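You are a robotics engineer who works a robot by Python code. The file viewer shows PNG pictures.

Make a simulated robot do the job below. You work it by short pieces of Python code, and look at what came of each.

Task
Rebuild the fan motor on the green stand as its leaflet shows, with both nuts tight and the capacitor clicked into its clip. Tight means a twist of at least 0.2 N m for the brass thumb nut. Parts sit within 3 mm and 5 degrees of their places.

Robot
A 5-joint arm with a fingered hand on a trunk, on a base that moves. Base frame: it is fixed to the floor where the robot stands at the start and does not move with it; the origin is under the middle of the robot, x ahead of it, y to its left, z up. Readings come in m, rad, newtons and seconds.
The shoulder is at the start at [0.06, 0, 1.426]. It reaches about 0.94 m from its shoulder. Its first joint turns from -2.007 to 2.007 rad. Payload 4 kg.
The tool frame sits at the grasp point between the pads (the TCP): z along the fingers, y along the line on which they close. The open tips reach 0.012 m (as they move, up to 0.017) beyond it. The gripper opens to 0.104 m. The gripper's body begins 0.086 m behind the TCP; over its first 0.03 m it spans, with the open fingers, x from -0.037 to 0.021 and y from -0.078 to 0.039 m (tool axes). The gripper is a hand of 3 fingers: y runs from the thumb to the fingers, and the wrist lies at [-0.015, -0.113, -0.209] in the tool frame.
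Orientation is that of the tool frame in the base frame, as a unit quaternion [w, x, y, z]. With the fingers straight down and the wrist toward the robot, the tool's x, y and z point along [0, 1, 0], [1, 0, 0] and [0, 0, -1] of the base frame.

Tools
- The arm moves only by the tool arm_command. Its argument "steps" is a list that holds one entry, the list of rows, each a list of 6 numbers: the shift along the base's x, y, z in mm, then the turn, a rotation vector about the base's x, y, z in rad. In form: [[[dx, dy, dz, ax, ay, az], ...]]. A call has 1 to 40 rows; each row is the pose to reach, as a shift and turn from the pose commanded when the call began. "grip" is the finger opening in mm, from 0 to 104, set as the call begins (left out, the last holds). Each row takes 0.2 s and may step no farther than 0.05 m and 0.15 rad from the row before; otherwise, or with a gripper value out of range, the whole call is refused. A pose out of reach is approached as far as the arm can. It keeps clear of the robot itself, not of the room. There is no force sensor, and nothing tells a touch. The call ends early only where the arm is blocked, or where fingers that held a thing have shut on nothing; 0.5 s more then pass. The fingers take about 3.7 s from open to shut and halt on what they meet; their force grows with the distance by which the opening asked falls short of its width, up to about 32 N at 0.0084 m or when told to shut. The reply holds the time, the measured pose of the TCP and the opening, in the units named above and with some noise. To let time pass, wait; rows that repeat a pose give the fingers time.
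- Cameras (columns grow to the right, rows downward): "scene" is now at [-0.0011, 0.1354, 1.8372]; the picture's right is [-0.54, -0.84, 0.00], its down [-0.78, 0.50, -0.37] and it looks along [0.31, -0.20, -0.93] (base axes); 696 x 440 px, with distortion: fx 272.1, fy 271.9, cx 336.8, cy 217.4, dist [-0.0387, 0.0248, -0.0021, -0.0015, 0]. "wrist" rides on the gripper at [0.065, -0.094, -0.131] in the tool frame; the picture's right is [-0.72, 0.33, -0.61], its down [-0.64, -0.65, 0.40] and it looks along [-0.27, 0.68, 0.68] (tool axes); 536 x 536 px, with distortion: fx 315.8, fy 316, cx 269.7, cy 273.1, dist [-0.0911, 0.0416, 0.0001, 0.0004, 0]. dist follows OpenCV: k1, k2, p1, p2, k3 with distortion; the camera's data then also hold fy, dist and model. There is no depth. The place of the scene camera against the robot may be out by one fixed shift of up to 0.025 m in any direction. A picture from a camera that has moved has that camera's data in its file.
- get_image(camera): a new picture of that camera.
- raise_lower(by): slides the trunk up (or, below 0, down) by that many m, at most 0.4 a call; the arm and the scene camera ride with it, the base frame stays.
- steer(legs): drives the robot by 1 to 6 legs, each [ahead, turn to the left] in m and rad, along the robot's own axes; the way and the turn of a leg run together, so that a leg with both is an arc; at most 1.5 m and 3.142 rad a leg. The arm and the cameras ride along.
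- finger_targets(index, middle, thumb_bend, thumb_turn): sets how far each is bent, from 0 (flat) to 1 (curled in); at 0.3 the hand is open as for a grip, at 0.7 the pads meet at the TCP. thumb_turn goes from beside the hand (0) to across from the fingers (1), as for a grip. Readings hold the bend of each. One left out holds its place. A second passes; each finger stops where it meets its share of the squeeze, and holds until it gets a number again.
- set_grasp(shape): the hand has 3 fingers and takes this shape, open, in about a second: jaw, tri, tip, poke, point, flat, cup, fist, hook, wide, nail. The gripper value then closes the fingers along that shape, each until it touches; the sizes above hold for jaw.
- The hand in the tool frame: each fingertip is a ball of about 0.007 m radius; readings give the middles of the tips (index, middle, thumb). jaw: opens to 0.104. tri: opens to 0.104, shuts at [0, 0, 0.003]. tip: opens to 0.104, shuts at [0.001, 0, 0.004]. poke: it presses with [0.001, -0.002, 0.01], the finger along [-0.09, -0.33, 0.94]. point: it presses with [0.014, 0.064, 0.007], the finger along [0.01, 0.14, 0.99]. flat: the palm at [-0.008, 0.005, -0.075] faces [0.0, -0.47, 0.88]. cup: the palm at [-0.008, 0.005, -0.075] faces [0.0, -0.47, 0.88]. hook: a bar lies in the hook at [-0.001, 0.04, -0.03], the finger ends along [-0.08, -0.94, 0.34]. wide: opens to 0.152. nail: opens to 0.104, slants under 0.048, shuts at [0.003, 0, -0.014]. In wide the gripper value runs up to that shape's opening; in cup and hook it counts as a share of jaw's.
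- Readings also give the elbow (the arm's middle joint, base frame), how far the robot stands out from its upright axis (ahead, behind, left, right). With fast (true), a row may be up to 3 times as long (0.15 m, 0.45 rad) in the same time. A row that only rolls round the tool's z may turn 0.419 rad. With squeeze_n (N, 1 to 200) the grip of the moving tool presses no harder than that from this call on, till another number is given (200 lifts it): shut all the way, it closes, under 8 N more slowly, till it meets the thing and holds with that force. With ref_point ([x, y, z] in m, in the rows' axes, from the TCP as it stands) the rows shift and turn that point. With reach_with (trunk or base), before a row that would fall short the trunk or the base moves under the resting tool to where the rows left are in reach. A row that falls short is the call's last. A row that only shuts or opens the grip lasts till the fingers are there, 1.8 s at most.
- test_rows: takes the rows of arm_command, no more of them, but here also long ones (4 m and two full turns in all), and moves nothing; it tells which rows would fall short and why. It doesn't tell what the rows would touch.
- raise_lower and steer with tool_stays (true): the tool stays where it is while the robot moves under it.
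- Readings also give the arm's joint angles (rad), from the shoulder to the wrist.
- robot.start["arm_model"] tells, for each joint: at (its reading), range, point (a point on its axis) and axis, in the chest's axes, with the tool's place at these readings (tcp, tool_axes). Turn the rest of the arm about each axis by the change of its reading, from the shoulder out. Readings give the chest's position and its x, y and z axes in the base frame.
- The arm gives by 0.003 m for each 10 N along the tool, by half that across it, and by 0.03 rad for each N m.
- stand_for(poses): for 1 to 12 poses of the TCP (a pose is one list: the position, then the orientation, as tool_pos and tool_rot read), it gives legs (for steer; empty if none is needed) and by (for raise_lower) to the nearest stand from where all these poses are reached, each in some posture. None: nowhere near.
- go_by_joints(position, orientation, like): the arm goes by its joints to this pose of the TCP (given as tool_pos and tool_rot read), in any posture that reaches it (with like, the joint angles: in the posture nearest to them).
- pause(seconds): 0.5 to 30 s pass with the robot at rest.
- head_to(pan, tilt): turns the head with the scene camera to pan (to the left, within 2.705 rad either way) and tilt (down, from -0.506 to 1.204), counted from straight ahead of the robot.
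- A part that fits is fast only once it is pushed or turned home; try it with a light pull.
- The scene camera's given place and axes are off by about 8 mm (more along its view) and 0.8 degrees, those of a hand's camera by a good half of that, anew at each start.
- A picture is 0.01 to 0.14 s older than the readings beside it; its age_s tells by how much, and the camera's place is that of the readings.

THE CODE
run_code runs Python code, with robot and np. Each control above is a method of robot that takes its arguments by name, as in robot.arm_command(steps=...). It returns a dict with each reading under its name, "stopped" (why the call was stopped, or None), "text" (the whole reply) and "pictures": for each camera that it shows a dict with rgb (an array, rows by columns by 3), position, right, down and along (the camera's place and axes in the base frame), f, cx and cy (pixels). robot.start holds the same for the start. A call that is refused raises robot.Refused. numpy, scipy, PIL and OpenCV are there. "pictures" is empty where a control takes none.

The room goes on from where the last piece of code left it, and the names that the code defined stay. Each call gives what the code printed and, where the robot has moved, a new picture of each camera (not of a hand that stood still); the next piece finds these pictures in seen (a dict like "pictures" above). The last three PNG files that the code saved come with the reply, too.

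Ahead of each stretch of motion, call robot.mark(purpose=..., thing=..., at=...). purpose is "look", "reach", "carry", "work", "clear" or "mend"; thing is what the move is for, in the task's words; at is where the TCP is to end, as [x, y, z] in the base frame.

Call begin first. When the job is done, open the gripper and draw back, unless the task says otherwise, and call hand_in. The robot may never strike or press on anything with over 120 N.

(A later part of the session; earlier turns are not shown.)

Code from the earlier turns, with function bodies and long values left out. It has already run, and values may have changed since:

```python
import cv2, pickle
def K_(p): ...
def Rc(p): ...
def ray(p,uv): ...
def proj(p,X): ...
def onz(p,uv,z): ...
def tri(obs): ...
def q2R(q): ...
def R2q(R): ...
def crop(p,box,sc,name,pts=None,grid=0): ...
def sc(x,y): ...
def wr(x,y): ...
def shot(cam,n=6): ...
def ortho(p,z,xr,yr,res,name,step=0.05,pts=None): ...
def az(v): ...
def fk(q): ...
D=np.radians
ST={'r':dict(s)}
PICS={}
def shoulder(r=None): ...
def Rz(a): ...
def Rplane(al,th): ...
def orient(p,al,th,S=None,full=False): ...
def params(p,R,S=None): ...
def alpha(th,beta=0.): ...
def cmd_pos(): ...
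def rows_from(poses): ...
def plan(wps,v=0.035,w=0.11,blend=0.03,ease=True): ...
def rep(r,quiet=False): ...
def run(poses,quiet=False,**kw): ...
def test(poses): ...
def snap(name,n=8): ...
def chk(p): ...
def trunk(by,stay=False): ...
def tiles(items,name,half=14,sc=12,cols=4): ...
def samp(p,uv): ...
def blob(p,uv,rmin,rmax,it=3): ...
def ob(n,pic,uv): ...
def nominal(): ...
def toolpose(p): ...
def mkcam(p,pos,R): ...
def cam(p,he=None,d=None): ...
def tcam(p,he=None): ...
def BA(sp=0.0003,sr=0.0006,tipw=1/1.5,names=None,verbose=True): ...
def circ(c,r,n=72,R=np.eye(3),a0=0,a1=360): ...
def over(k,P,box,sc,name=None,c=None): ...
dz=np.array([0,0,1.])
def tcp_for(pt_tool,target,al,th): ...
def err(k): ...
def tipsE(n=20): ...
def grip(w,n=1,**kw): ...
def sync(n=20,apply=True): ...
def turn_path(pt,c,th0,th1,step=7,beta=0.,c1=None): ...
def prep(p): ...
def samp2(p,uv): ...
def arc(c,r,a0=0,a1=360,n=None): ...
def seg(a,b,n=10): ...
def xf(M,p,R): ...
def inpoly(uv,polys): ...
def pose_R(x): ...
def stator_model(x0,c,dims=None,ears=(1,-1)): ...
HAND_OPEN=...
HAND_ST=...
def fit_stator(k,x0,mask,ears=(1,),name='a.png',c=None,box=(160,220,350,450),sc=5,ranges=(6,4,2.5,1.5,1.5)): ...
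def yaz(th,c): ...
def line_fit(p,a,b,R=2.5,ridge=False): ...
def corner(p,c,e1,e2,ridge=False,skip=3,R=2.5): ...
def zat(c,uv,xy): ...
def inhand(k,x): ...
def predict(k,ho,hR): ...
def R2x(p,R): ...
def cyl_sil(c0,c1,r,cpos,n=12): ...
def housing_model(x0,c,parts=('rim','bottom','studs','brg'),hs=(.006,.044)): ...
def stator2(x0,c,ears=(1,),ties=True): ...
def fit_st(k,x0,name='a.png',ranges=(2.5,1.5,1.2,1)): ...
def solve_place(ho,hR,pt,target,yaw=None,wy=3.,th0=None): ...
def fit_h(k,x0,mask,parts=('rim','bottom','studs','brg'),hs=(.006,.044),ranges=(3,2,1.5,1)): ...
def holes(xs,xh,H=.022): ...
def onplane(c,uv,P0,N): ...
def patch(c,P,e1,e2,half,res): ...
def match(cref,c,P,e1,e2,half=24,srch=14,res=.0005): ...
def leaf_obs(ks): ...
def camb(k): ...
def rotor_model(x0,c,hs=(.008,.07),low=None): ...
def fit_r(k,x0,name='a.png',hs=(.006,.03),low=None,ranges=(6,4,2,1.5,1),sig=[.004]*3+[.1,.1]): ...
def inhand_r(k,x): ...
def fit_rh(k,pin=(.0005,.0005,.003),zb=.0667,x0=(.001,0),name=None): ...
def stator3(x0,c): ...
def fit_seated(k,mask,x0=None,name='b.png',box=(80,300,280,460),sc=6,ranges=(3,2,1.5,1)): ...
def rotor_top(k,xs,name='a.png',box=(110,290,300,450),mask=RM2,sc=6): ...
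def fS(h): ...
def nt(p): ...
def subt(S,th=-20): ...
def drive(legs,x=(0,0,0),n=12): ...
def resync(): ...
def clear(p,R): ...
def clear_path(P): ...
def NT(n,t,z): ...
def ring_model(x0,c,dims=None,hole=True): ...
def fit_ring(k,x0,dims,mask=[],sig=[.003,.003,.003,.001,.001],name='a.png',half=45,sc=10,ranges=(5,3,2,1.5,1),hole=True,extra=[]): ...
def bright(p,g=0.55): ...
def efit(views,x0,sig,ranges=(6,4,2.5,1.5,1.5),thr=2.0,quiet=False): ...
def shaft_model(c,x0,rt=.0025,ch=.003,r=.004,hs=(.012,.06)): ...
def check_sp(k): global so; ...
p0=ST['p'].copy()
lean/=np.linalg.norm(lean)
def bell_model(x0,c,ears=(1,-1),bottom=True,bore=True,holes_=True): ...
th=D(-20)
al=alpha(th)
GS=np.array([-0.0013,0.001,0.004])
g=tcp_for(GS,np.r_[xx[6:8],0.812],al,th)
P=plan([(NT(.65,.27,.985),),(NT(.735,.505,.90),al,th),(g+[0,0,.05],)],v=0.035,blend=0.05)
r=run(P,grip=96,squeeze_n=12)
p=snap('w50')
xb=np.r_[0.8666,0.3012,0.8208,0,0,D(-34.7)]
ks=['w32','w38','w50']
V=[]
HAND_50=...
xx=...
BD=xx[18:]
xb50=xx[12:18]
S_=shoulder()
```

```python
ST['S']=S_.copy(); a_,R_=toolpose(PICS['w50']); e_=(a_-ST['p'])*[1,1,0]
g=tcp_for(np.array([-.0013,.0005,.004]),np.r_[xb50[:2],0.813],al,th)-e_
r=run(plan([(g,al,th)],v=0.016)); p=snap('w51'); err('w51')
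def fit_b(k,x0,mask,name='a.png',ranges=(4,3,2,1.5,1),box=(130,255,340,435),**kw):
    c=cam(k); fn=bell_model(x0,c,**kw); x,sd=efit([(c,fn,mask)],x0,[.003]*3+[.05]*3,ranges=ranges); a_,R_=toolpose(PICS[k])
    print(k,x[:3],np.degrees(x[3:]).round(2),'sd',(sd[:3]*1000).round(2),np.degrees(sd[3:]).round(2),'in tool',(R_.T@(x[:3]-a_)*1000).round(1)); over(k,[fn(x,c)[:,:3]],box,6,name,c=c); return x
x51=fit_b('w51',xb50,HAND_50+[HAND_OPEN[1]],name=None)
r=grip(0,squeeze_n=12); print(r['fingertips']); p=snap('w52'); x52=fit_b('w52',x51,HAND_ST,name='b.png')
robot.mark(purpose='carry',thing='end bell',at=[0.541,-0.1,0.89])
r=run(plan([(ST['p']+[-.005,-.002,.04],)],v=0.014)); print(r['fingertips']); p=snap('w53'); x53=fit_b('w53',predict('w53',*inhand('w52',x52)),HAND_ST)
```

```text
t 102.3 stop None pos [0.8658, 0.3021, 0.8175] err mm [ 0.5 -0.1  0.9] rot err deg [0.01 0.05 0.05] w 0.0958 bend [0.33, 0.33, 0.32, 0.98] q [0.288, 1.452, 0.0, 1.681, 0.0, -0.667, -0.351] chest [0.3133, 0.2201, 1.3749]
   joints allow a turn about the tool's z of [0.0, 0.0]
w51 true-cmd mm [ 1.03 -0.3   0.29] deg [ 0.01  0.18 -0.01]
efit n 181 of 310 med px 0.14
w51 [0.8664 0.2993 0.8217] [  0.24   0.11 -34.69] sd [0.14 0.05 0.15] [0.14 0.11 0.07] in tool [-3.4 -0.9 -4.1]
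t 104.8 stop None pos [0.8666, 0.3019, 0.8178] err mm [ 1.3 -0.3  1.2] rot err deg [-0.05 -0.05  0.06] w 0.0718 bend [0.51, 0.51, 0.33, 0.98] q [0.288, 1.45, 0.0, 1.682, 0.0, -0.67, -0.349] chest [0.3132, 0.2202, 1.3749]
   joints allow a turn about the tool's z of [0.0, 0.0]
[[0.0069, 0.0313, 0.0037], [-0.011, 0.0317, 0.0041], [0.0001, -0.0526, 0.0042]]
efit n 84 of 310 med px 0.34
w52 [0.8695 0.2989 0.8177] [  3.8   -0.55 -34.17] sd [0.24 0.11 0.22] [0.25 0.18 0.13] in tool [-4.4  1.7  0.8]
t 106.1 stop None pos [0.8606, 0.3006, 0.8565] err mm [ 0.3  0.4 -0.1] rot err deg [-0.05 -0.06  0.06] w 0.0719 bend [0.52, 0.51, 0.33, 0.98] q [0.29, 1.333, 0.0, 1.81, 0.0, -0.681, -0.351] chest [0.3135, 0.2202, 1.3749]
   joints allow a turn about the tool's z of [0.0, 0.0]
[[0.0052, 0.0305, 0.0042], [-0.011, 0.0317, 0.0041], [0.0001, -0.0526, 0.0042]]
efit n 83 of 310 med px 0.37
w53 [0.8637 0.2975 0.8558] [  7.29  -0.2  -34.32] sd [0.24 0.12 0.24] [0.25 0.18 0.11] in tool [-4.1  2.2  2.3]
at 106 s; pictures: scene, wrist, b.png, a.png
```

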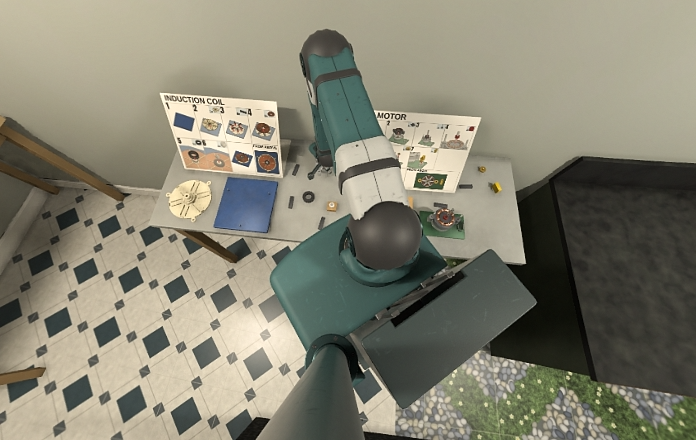

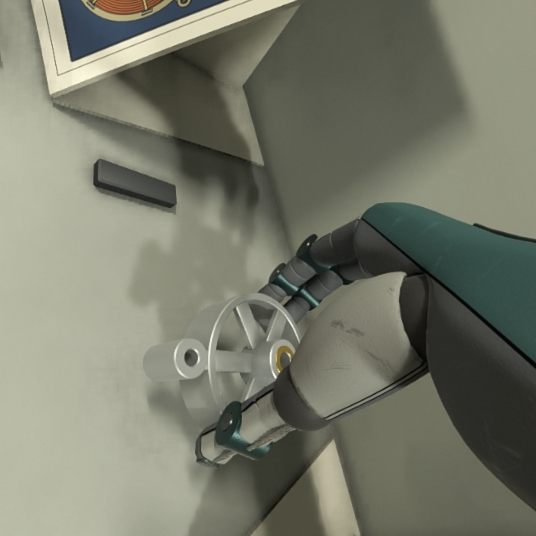

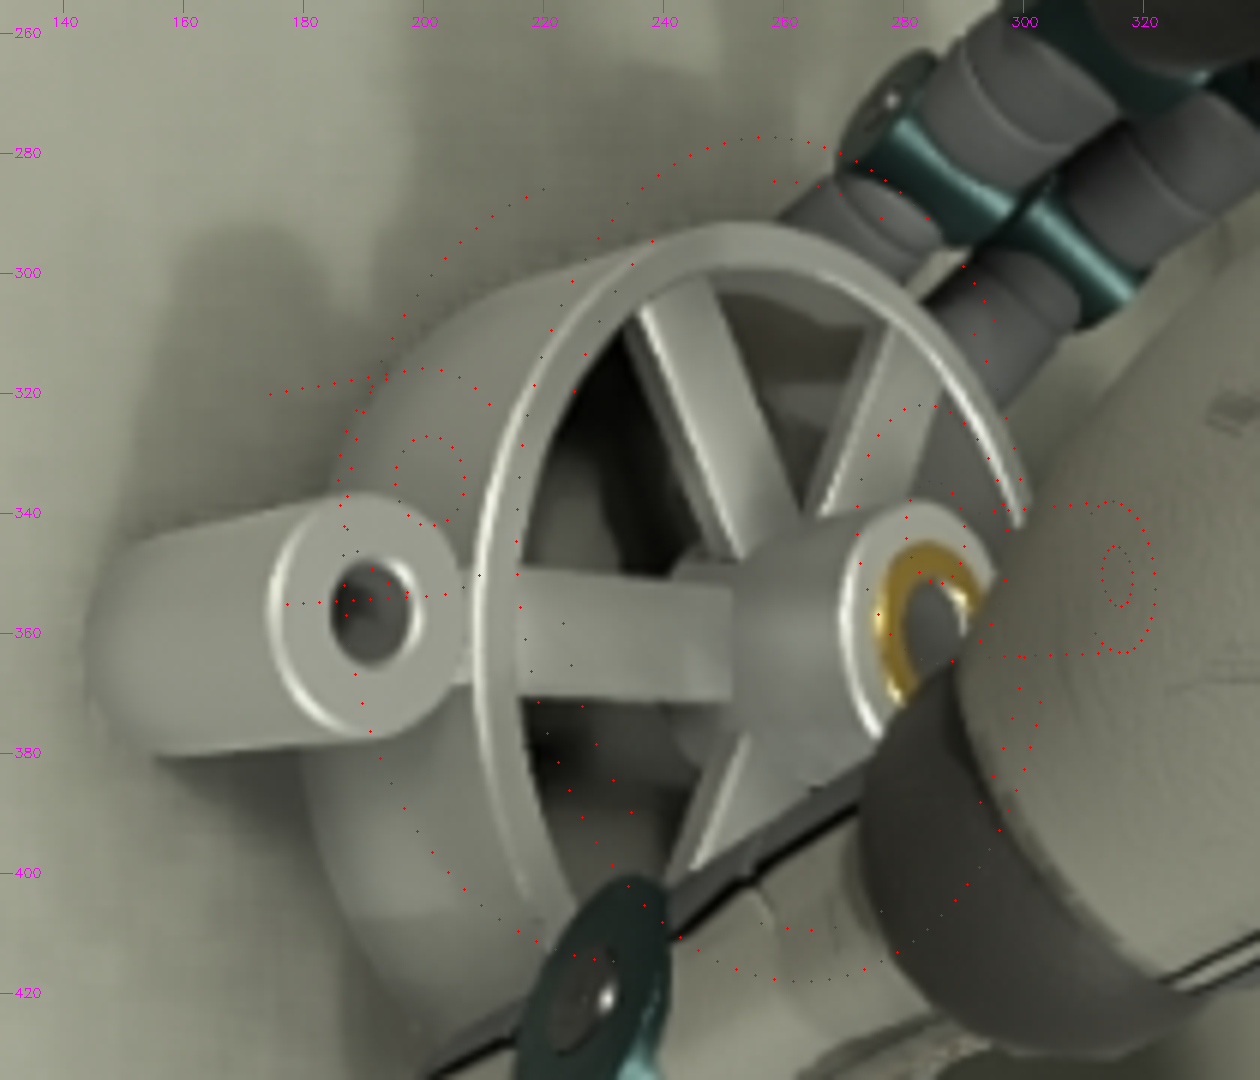

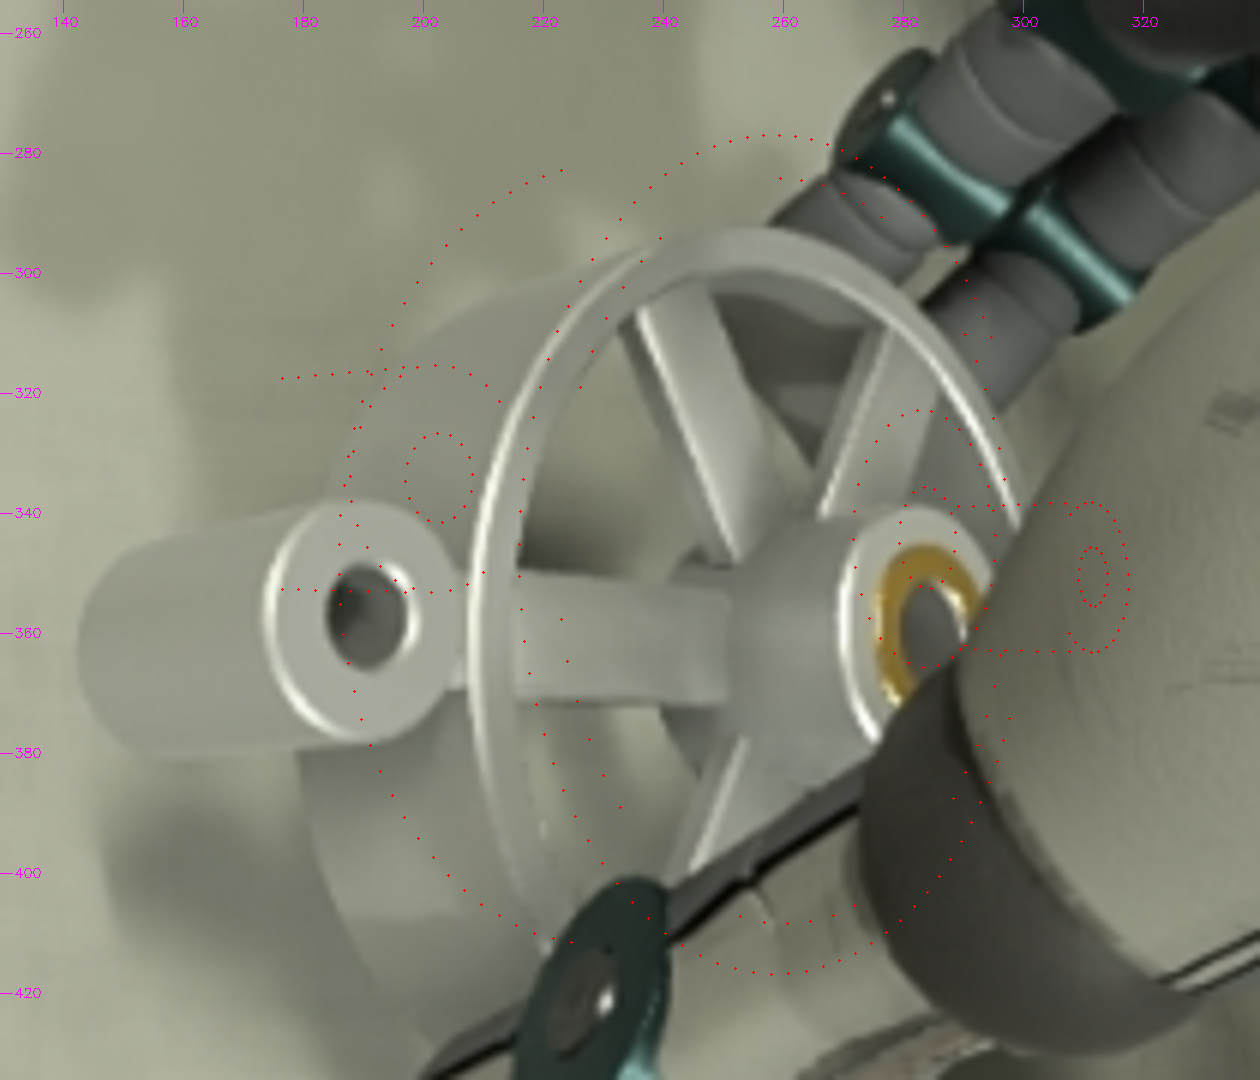

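```python
HAND_B=[[(188,478),(190,436),(212,422),(226,398),(242,400),(270,383),(284,362),(300,336),(330,290),(536,268),(536,536),(215,536)]]
def bell2(x0,c,ears=(1,-1),**kw):
    f=bell_model(x0,c,ears,**kw); cl0=pose_R(x0).T@(c['position']-x0[:3])
    def fn(x,c_,ex=None):
        sw,sz,He=ex if ex is not None else BX; M=[]
        for k in range(6):
            u=np.array([np.cos(D(60*k)),np.sin(D(60*k)),0]); w=np.cross(dz,u); sd_=w@cl0
            for sg in ((1,-1) if abs(sd_)<.03 else (-np.sign(sd_),)): M.append(seg(u*.019+sg*sw*w+sz*dz,u*.031+sg*sw*w+sz*dz,8))
        for e in ears:
            ce=np.array([.047*e,0,-He]); ae=az(cl0-ce); M.append(arc(ce,BD[3],ae-80,ae+80,16))
        return np.vstack([f(x[:6],c_),xf(np.vstack(M),x[:3],pose_R(x))])
    return fn
BX=np.array([.0045,0,.0215])
c=cam('w50'); f_=bell2(xb50,c); x,sd=efit([(c,lambda x,c_:f_(x[:6],c_,x[6:]),HAND_50)],np.r_[xb50,BX],[.001]*3+[.001,.001,.01,.001,.001,.001],ranges=(3,2,1.5,1)); print(x); BX=x[6:]
def fit_b(k,x0,mask,name='a.png',ranges=(4,3,2,1.5,1),box=(130,275,320,445),**kw):
    c=cam(k); fn=bell2(x0,c,**kw); x,sd=efit([(c,fn,mask)],x0,[.003]*3+[.05]*3,ranges=ranges); a_,R_=toolpose(PICS[k])
    print(k,x[:3],np.degrees(x[3:]).round(2),'sd',(sd[:3]*1000).round(2),np.degrees(sd[3:]).round(2),'in tool',(R_.T@(x[:3]-a_)*1000).round(1)); over(k,[fn(x,c)[:,:3]],box,6,name,c=c); return x
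c=cam('w52'); hub=onz(c,(284.8,358.5),.8222+.0122); ear=onz(c,(191.5,356.3),.8222+.002); print(hub,ear,az(hub-ear),np.linalg.norm((hub-ear)[:2]))
x52=fit_b('w52',np.r_[hub[:2],.8222,0,0,D(az(hub-ear))],HAND_B,name='b.png',ears=(-1,))
x53=fit_b('w53',predict('w53',*inhand('w52',x52)),HAND_B,ears=(-1,))
```

```text
efit n 374 of 406 med px 0.11
[ 0.8675  0.3014  0.822   0.0034  0.0022 -0.6083  0.0047 -0.0003  0.0213]
[0.8587 0.2951 0.8344] [0.8194 0.3209 0.8242] -33.324863328445446 0.046943449201276216
efit n 209 of 336 med px 0.11
w52 [0.8581 0.2944 0.8221] [  0.23   0.11 -34.22] sd [0.11 0.05 0.14] [0.14 0.1  0.07] in tool [ -5.2 -10.6  -3.5]
efit n 202 of 336 med px 0.19
w53 [0.8515 0.2927 0.8615] [  0.06   0.09 -34.28] sd [0.11 0.05 0.14] [0.14 0.1  0.07] in tool [ -5.1 -10.9  -3.3]
at 106 s; pictures: b.png, a.png
```

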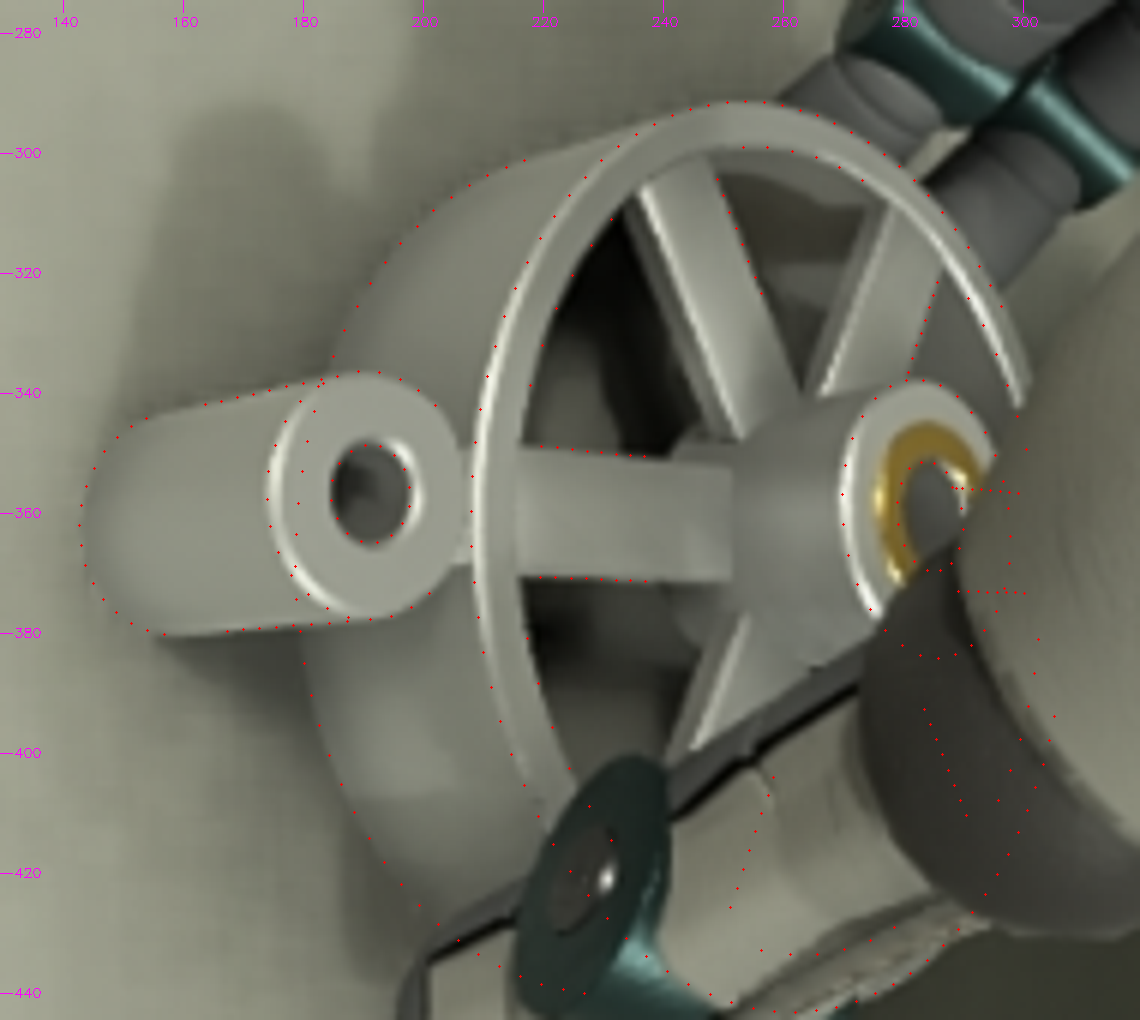

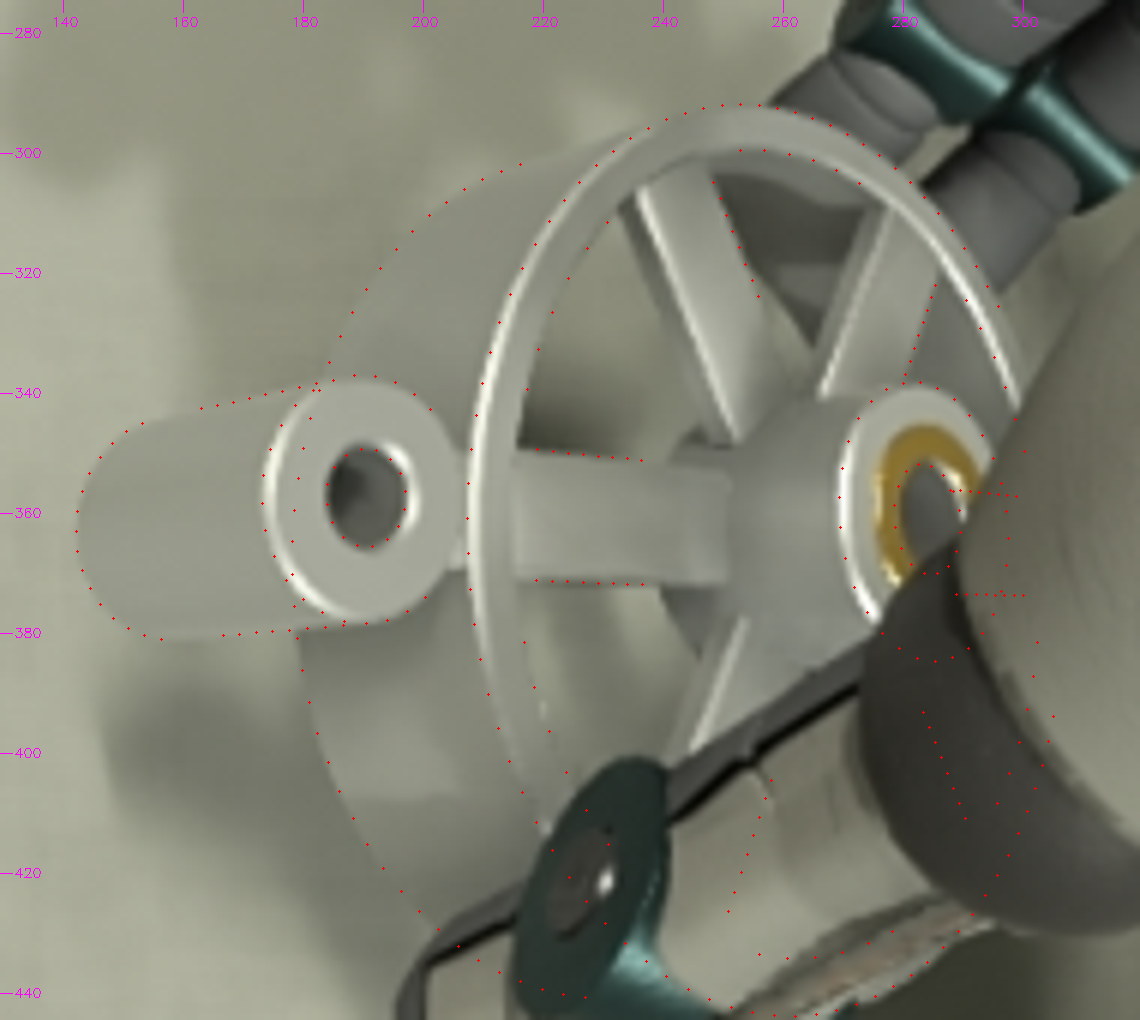

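```python
bo,bR=inhand('w53',x53); CMx=np.array([0.5412,-0.1003])
g,al2,th2=solve_place(bo,bR,[0,0,0],np.r_[CMx,0.987],D(74.3))
P=plan([(NT(.68,.46,.965),),(NT(.66,.27,.99),),(g,al2,th2)],v=0.033,blend=0.06); clear_path(P); t=robot.test_rows(steps=[rows_from(P)]); print(t['text'][:200])
if 'would fall short' not in t:
    r=run(P); p=snap('w54'); err('w54'); print(r['fingertips'])
    x54=fit_b('w54',predict('w54',bo,bR),HAND_B,ears=(-1,),box=(40,275,300,460),ranges=(3,2,1.5,1))
```

```text
place: al,th [ 38.68 -17.47] left deg [ 0.74 -1.42  0.12]
{'wall': np.float64(0.101), 'table': np.float64(0.047), 'coil': np.float64(0.105), 'fan': np.float64(0.065)}
every row is in reach
fingertips at the last pose, as now bent (base frame): [[0.575, -0.125, 0.978], [0.564, -0.137, 0.981], [0.516, -0.066, 0.978]]
t 111.2 stop None pos [0.5511, -0.1058, 0.9821] err mm [-0.6 -0.2 -0.7] rot err deg [-0.52  0.4   0.1 ] w 0.07 bend [0.52, 0.51, 0.34, 0.99] q [1.504, 0.941, 0.0, 2.365, 0.0, -0.845, -0.316] chest [0.3133, 0.22, 1.3749]
   joints allow a turn about the tool's z of [0.0, 0.0]
w54 true-cmd mm [-1.01  0.81 -0.97] deg [-0.38  0.28  0.21]
[[0.0064, 0.0309, 0.0037], [-0.011, 0.0317, 0.0041], [0.0006, -0.0521, 0.0039]]
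efit n 206 of 336 med px 0.2
w54 [ 0.5403 -0.0994  0.9868] [   1.19   -0.51 -105.52] sd [0.04 0.12 0.14] [0.09 0.14 0.07] in tool [ -5.1 -10.9  -4.1]
at 111 s; pictures: scene, wrist, a.png
```

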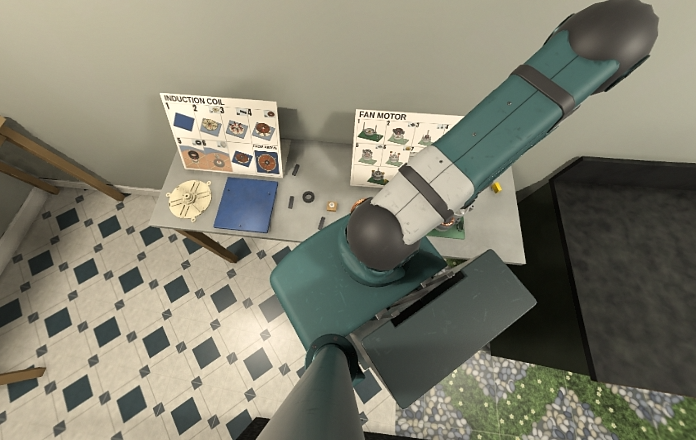

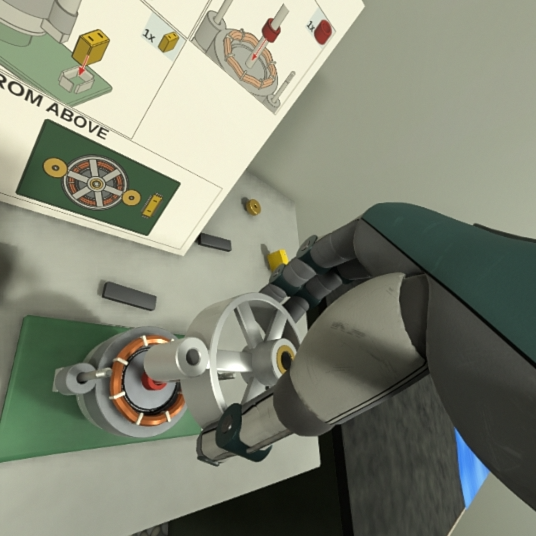

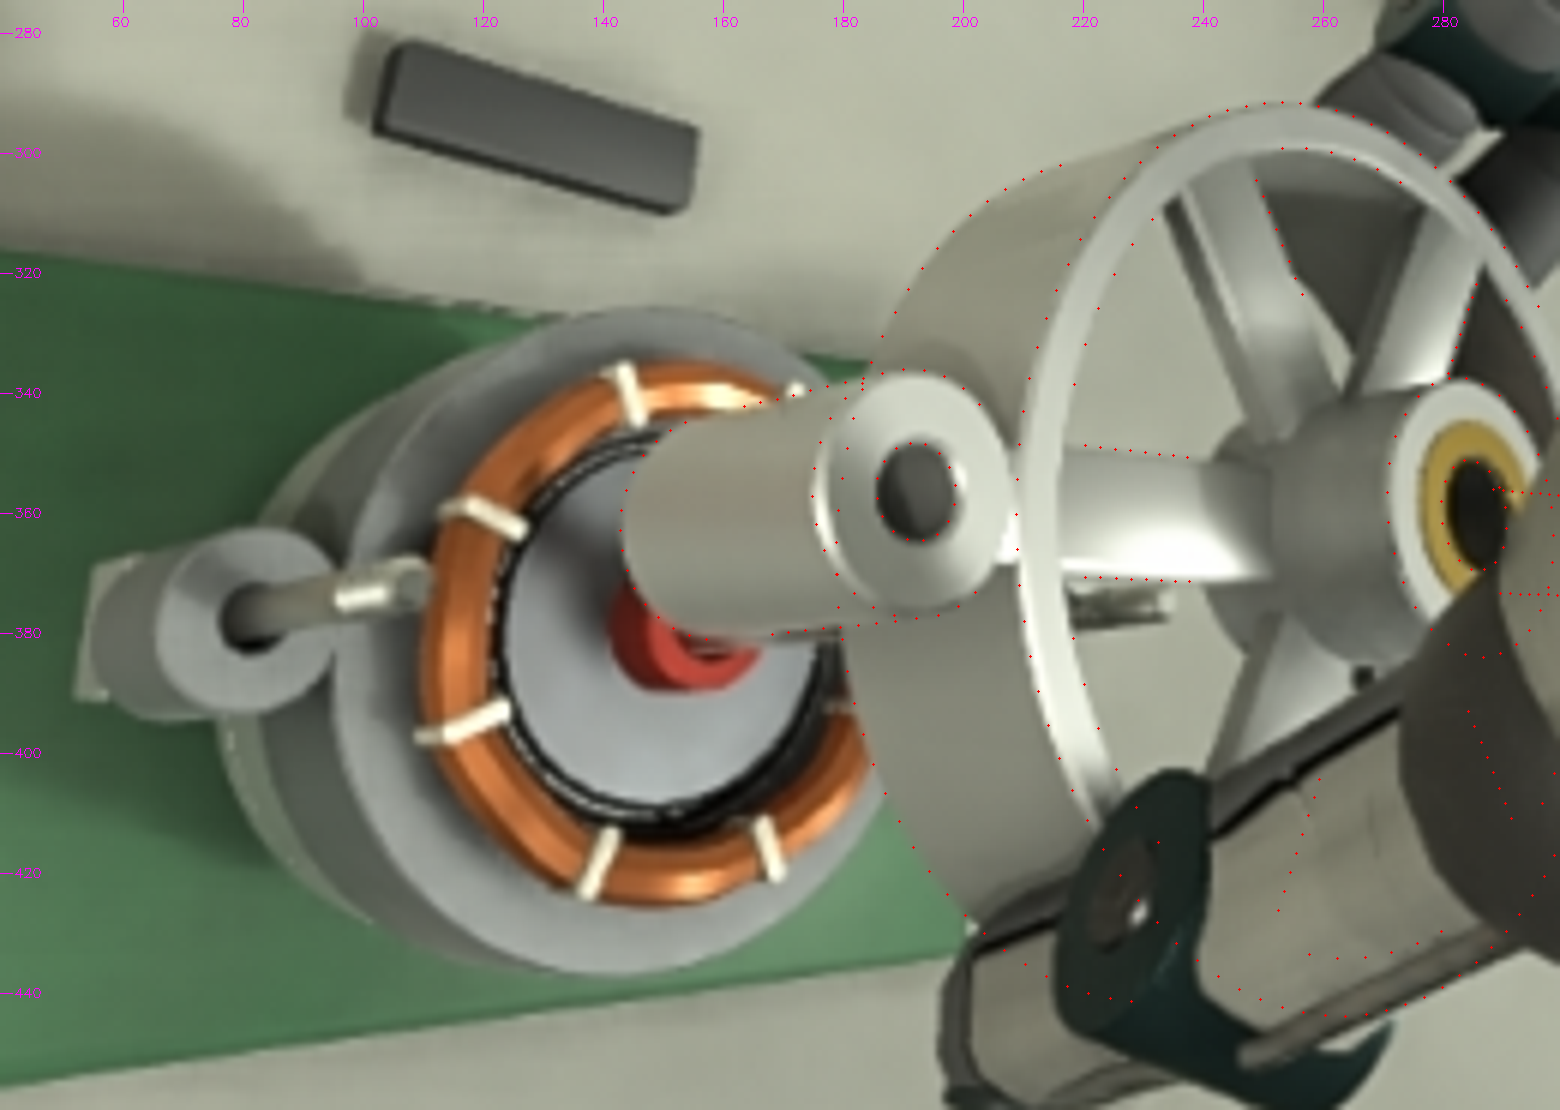

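```python
xs49=fit_seated('w49',[[(135,347),(222,351),(222,368),(135,362)],[(72,314),(124,313),(124,326),(72,326)]],x0=np.r_[0.5398,-0.0998,0.8745,0,0,D(74.5)],name=None,ranges=(3,2,1.5,1,1))
c=cam('w49'); x0=np.r_[xs49[:3]+[0,0,.0771],0,0]; x,sd=efit([(c,shaft_model(c,x0),[])],x0,[.004,.004,.0002,.03,.03],ranges=(5,3,2,1.5,1)); print('shaft tip rel mm',((x[:3]-xs49[:3])*1000).round(1),np.degrees(x[3:]).round(1))
def bell_mask(k,xb_,grow=2):
    c=cam(k); R=pose_R(xb_); out=[]
    for ce,r_,z0,z1 in(([0,0],.037,-.0215,0),([.047,0],.008,-.0215,.002),([-.047,0],.008,-.0215,.002)):
        Q=np.vstack([circ([*ce,z],r_+.0012,24) for z in(z0-.001,z1+.001)])@R.T+xb_[:3]; out.append(cv2.convexHull(proj(c,Q).astype(np.float32))[:,0])
    return out
def check_b(k,xs0=None,name='a.png'):
    xb_=fit_b(k,predict(k,bo,bR),HAND_B,ears=(-1,),name=None,ranges=(3,2,1.5,1))
    xs_=fit_seated(k,bell_mask(k,xb_)+HAND_B,x0=np.r_[0.5408,-0.1,0.8745,0,0,D(74.5)] if xs0 is None else xs0,name=name,box=(40,275,300,460),ranges=(3,2,1.5,1,1))
    R=pose_R(xb_); Rs=pose_R(xs_)
    for nm,q,ref in(('hub',[0,0,-.011],[0,0,.0771]),('near',[-.047,0,-.0215],[.047,0,.0396]),('far',[.047,0,-.0215],[-.047,0,.0396])):
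        print('  ',nm,((xb_[:3]+R@q-xs_[:3]-Rz(D(74.25))@ref)*1000).round(1))
    return xb_,xs_
x54,xs54=check_b('w54',name='b.png')
bo,bR=inhand('w54',x54); d=(xs54[:3]+[0,0,.0771+.003])-(x54[:3]+pose_R(x54)@[0,0,-.012]); print(d)
r=run(plan([(ST['p']+d,)],v=0.008)); p=snap('w55'); err('w55'); x55,xs55=check_b('w55',xs54)
```

```text
efit n 225 of 314 med px 0.26
stator [ 0.5396 -0.0993  0.8749] [ 0.14  0.12 74.89]
efit n 69 of 70 med px 0.2
shaft tip rel mm [ 0.2 -1.2 77.1] [-0.1  0.1]
efit n 206 of 336 med px 0.2
w54 [ 0.5403 -0.0994  0.9868] [   1.19   -0.51 -105.52] sd [0.04 0.12 0.14] [0.09 0.14 0.07] in tool [ -5.1 -10.9  -4.1]
efit n 189 of 314 med px 0.21
stator [ 0.5404 -0.0985  0.8747] [ 0.02  0.27 74.84]
   hub [-0.  -0.6 24. ]
   near [-0.1 -0.4 52.1]
   far [ 0.3 -0.5 50. ]
[ 0.      0.0006 -0.02  ]
t 112.2 stop None pos [0.5526, -0.1056, 0.9635] err mm [ 0.9 -0.6  0.7] rot err deg [-0.32  0.23  0.17] w 0.07 bend [0.52, 0.51, 0.34, 0.99] q [1.503, 1.005, 0.0, 2.328, 0.0, -0.871, -0.314] chest [0.3134, 0.2199, 1.3749]
   joints allow a turn about the tool's z of [0.0, 0.0]
w55 true-cmd mm [-0.57 -0.69  1.32] deg [-0.28  0.13  0.23]
efit n 208 of 336 med px 0.19
w55 [ 0.5407 -0.1003  0.969 ] [   1.27   -0.69 -105.47] sd [0.04 0.11 0.14] [0.09 0.14 0.07] in tool [ -5.1 -10.9  -4.1]
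efit n 179 of 314 med px 0.29
stator [ 0.5403 -0.0991  0.8749] [ 0.01  0.46 74.87]
   hub [ 0.6 -1.   6. ]
   near [ 0.5 -0.7 34.1]
   far [ 0.9 -0.8 31.8]
at 112 s; pictures: scene, wrist, b.png, a.png
```

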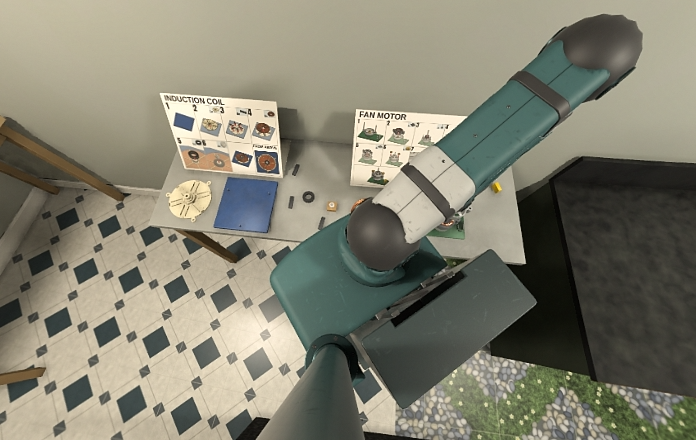

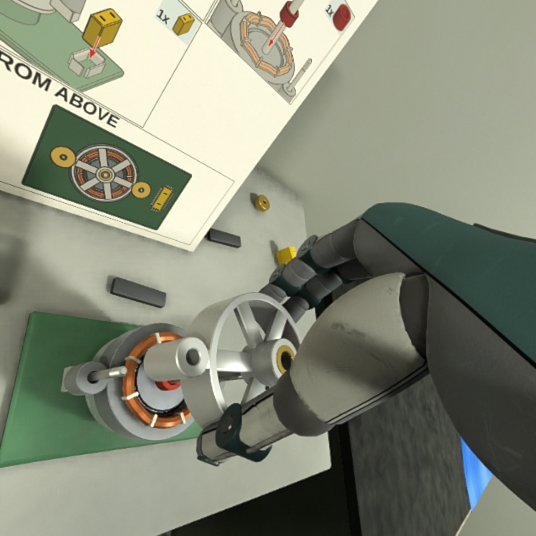

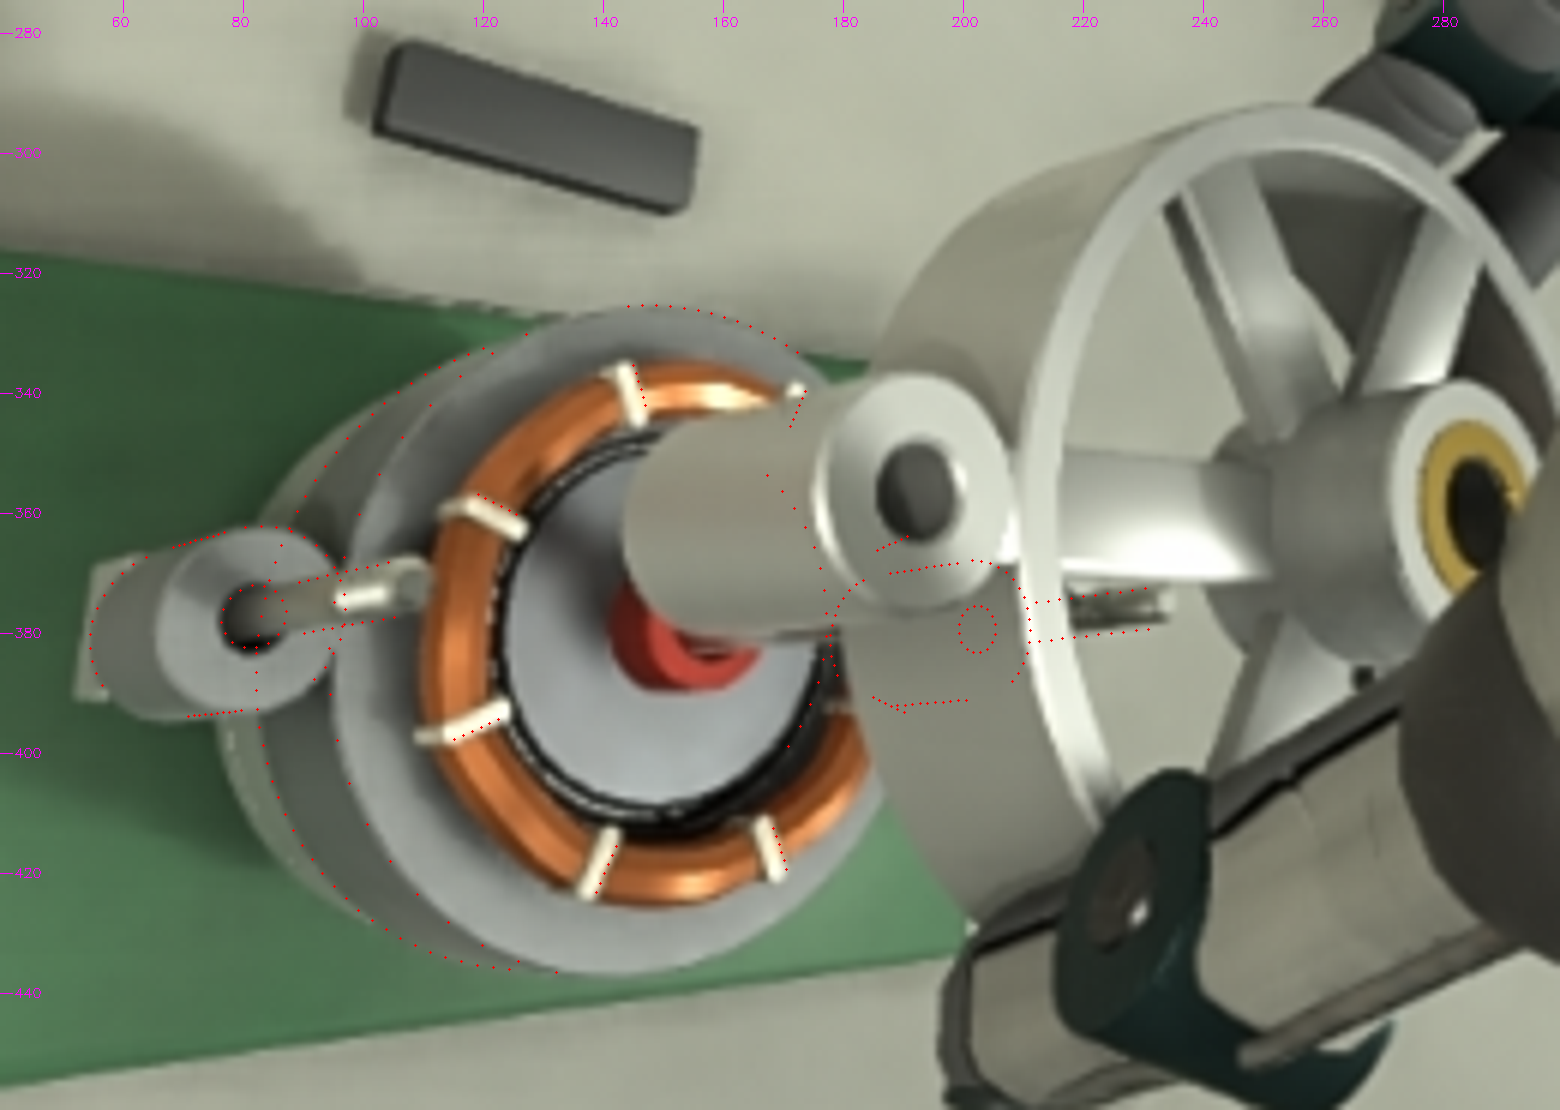

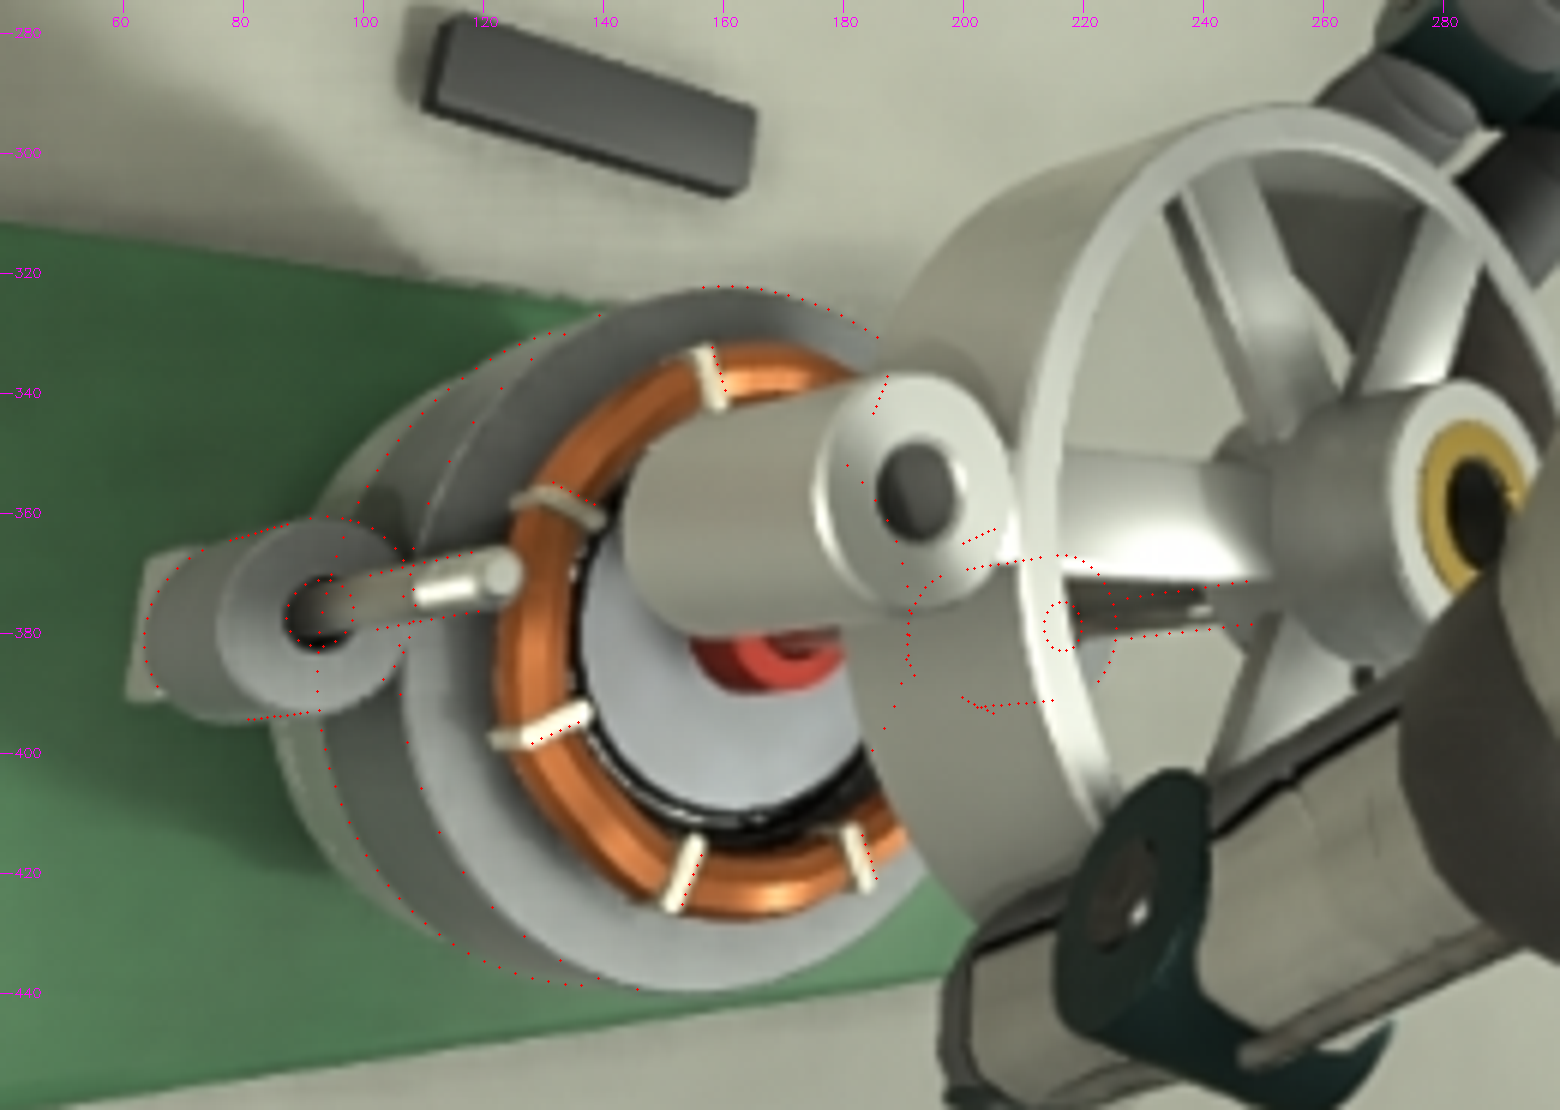

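```python
p0=ST['p'].copy()
r=run(plan([(p0+[-.0002,.0004,-.002],),(p0+[-.0002,.0004,-.014],)],v=0.003,blend=.001)); p=snap('w56'); err('w56'); print(r['fingertips']); x56,xs56=check_b('w56',xs54)
```

```text
t 113.9 stop None pos [0.5529, -0.1052, 0.9471] err mm [ 1.4 -0.6 -1.7] rot err deg [-0.32  0.23  0.17] w 0.0699 bend [0.52, 0.51, 0.34, 0.99] q [1.503, 1.056, 0.0, 2.297, 0.0, -0.892, -0.314] chest [0.3133, 0.2199, 1.3749]
   joints allow a turn about the tool's z of [0.0, 0.0]
w56 true-cmd mm [ 0.77 -1.05  0.59] deg [-0.3   0.17  0.24]
[[0.0064, 0.0309, 0.0037], [-0.011, 0.0317, 0.0041], [0.001, -0.0524, 0.0028]]
efit n 209 of 336 med px 0.18
w56 [ 0.5418 -0.1001  0.9544] [   1.29   -0.49 -105.45] sd [0.04 0.12 0.14] [0.09 0.15 0.07] in tool [ -5.1 -11.1  -4.2]
efit n 164 of 314 med px 0.27
stator [ 0.5411 -0.0994  0.8751] [ 0.06  0.44 74.68]
   hub [ 0.7 -0.5 -8.8]
   near [ 0.5 -0.2 19.3]
   far [ 1.  -0.3 17.1]
at 114 s; pictures: scene, wrist, a.png
```

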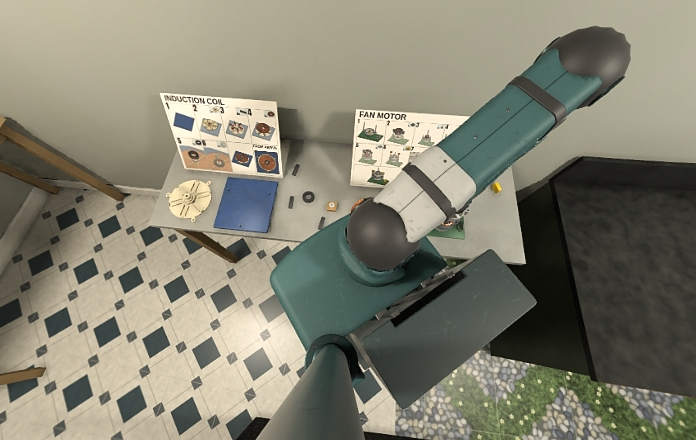

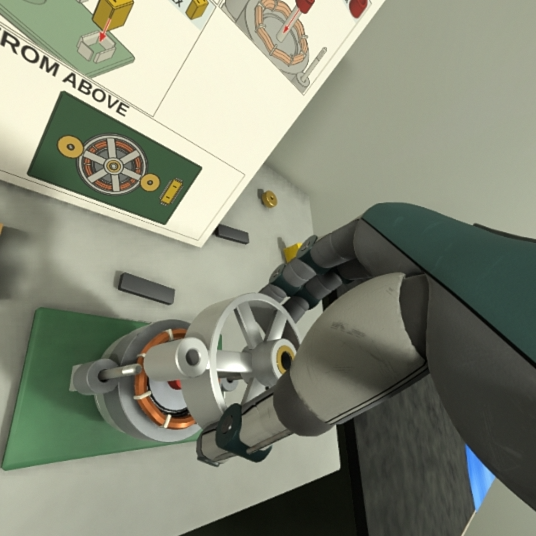

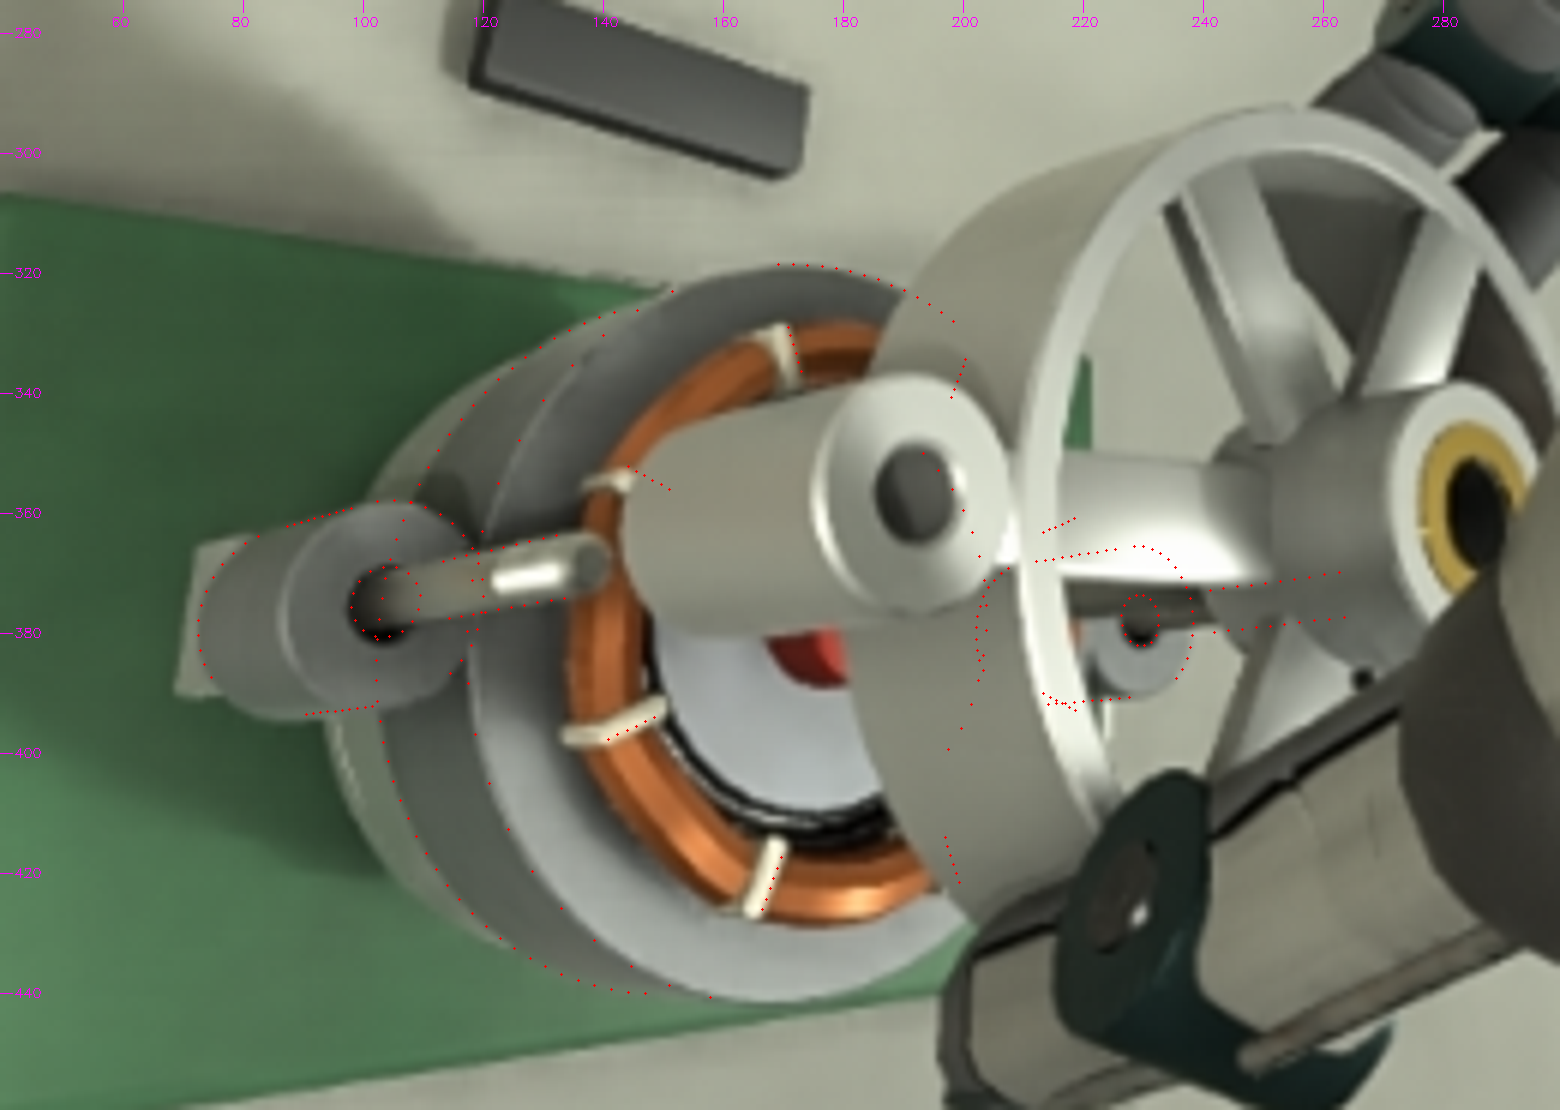

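```python
p0=ST['p'].copy()
r=run(plan([(p0+[-.0005,.0002,-.012],),(p0+[-.0005,.0002,-.025],)],v=0.004,blend=.001)); p=snap('w57'); err('w57'); print(r['fingertips']); x57,xs57=check_b('w57',xs54)
```

```text
t 116.4 stop None pos [0.5506, -0.1039, 0.9245] err mm [-0.4  0.5  0.7] rot err deg [-0.08  0.2   0.1 ] w 0.0699 bend [0.52, 0.51, 0.34, 0.99] q [1.501, 1.134, 0.0, 2.248, 0.0, -0.92, -0.309] chest [0.3133, 0.2199, 1.3749]
   joints allow a turn about the tool's z of [0.0, 0.0]
w57 true-cmd mm [1.53 0.06 0.83] deg [-0.06 -0.   -0.01]
[[0.0064, 0.0309, 0.0037], [-0.011, 0.0317, 0.0041], [-0.0005, -0.0522, 0.0027]]
efit n 200 of 336 med px 0.16
w57 [ 0.5419 -0.0992  0.9297] [   0.34    1.09 -105.06] sd [0.04 0.12 0.14] [0.09 0.14 0.07] in tool [ -5.5 -10.9  -4.2]
efit n 120 of 314 med px 0.27
stator [ 0.541  -0.1001  0.8745] [-0.05  0.27 75.  ]
   hub [  0.7   0.9 -32.9]
   near [-0.   1.2 -5.8]
   far [ 1.1  0.9 -5.9]
at 116 s; pictures: scene, wrist, a.png
```

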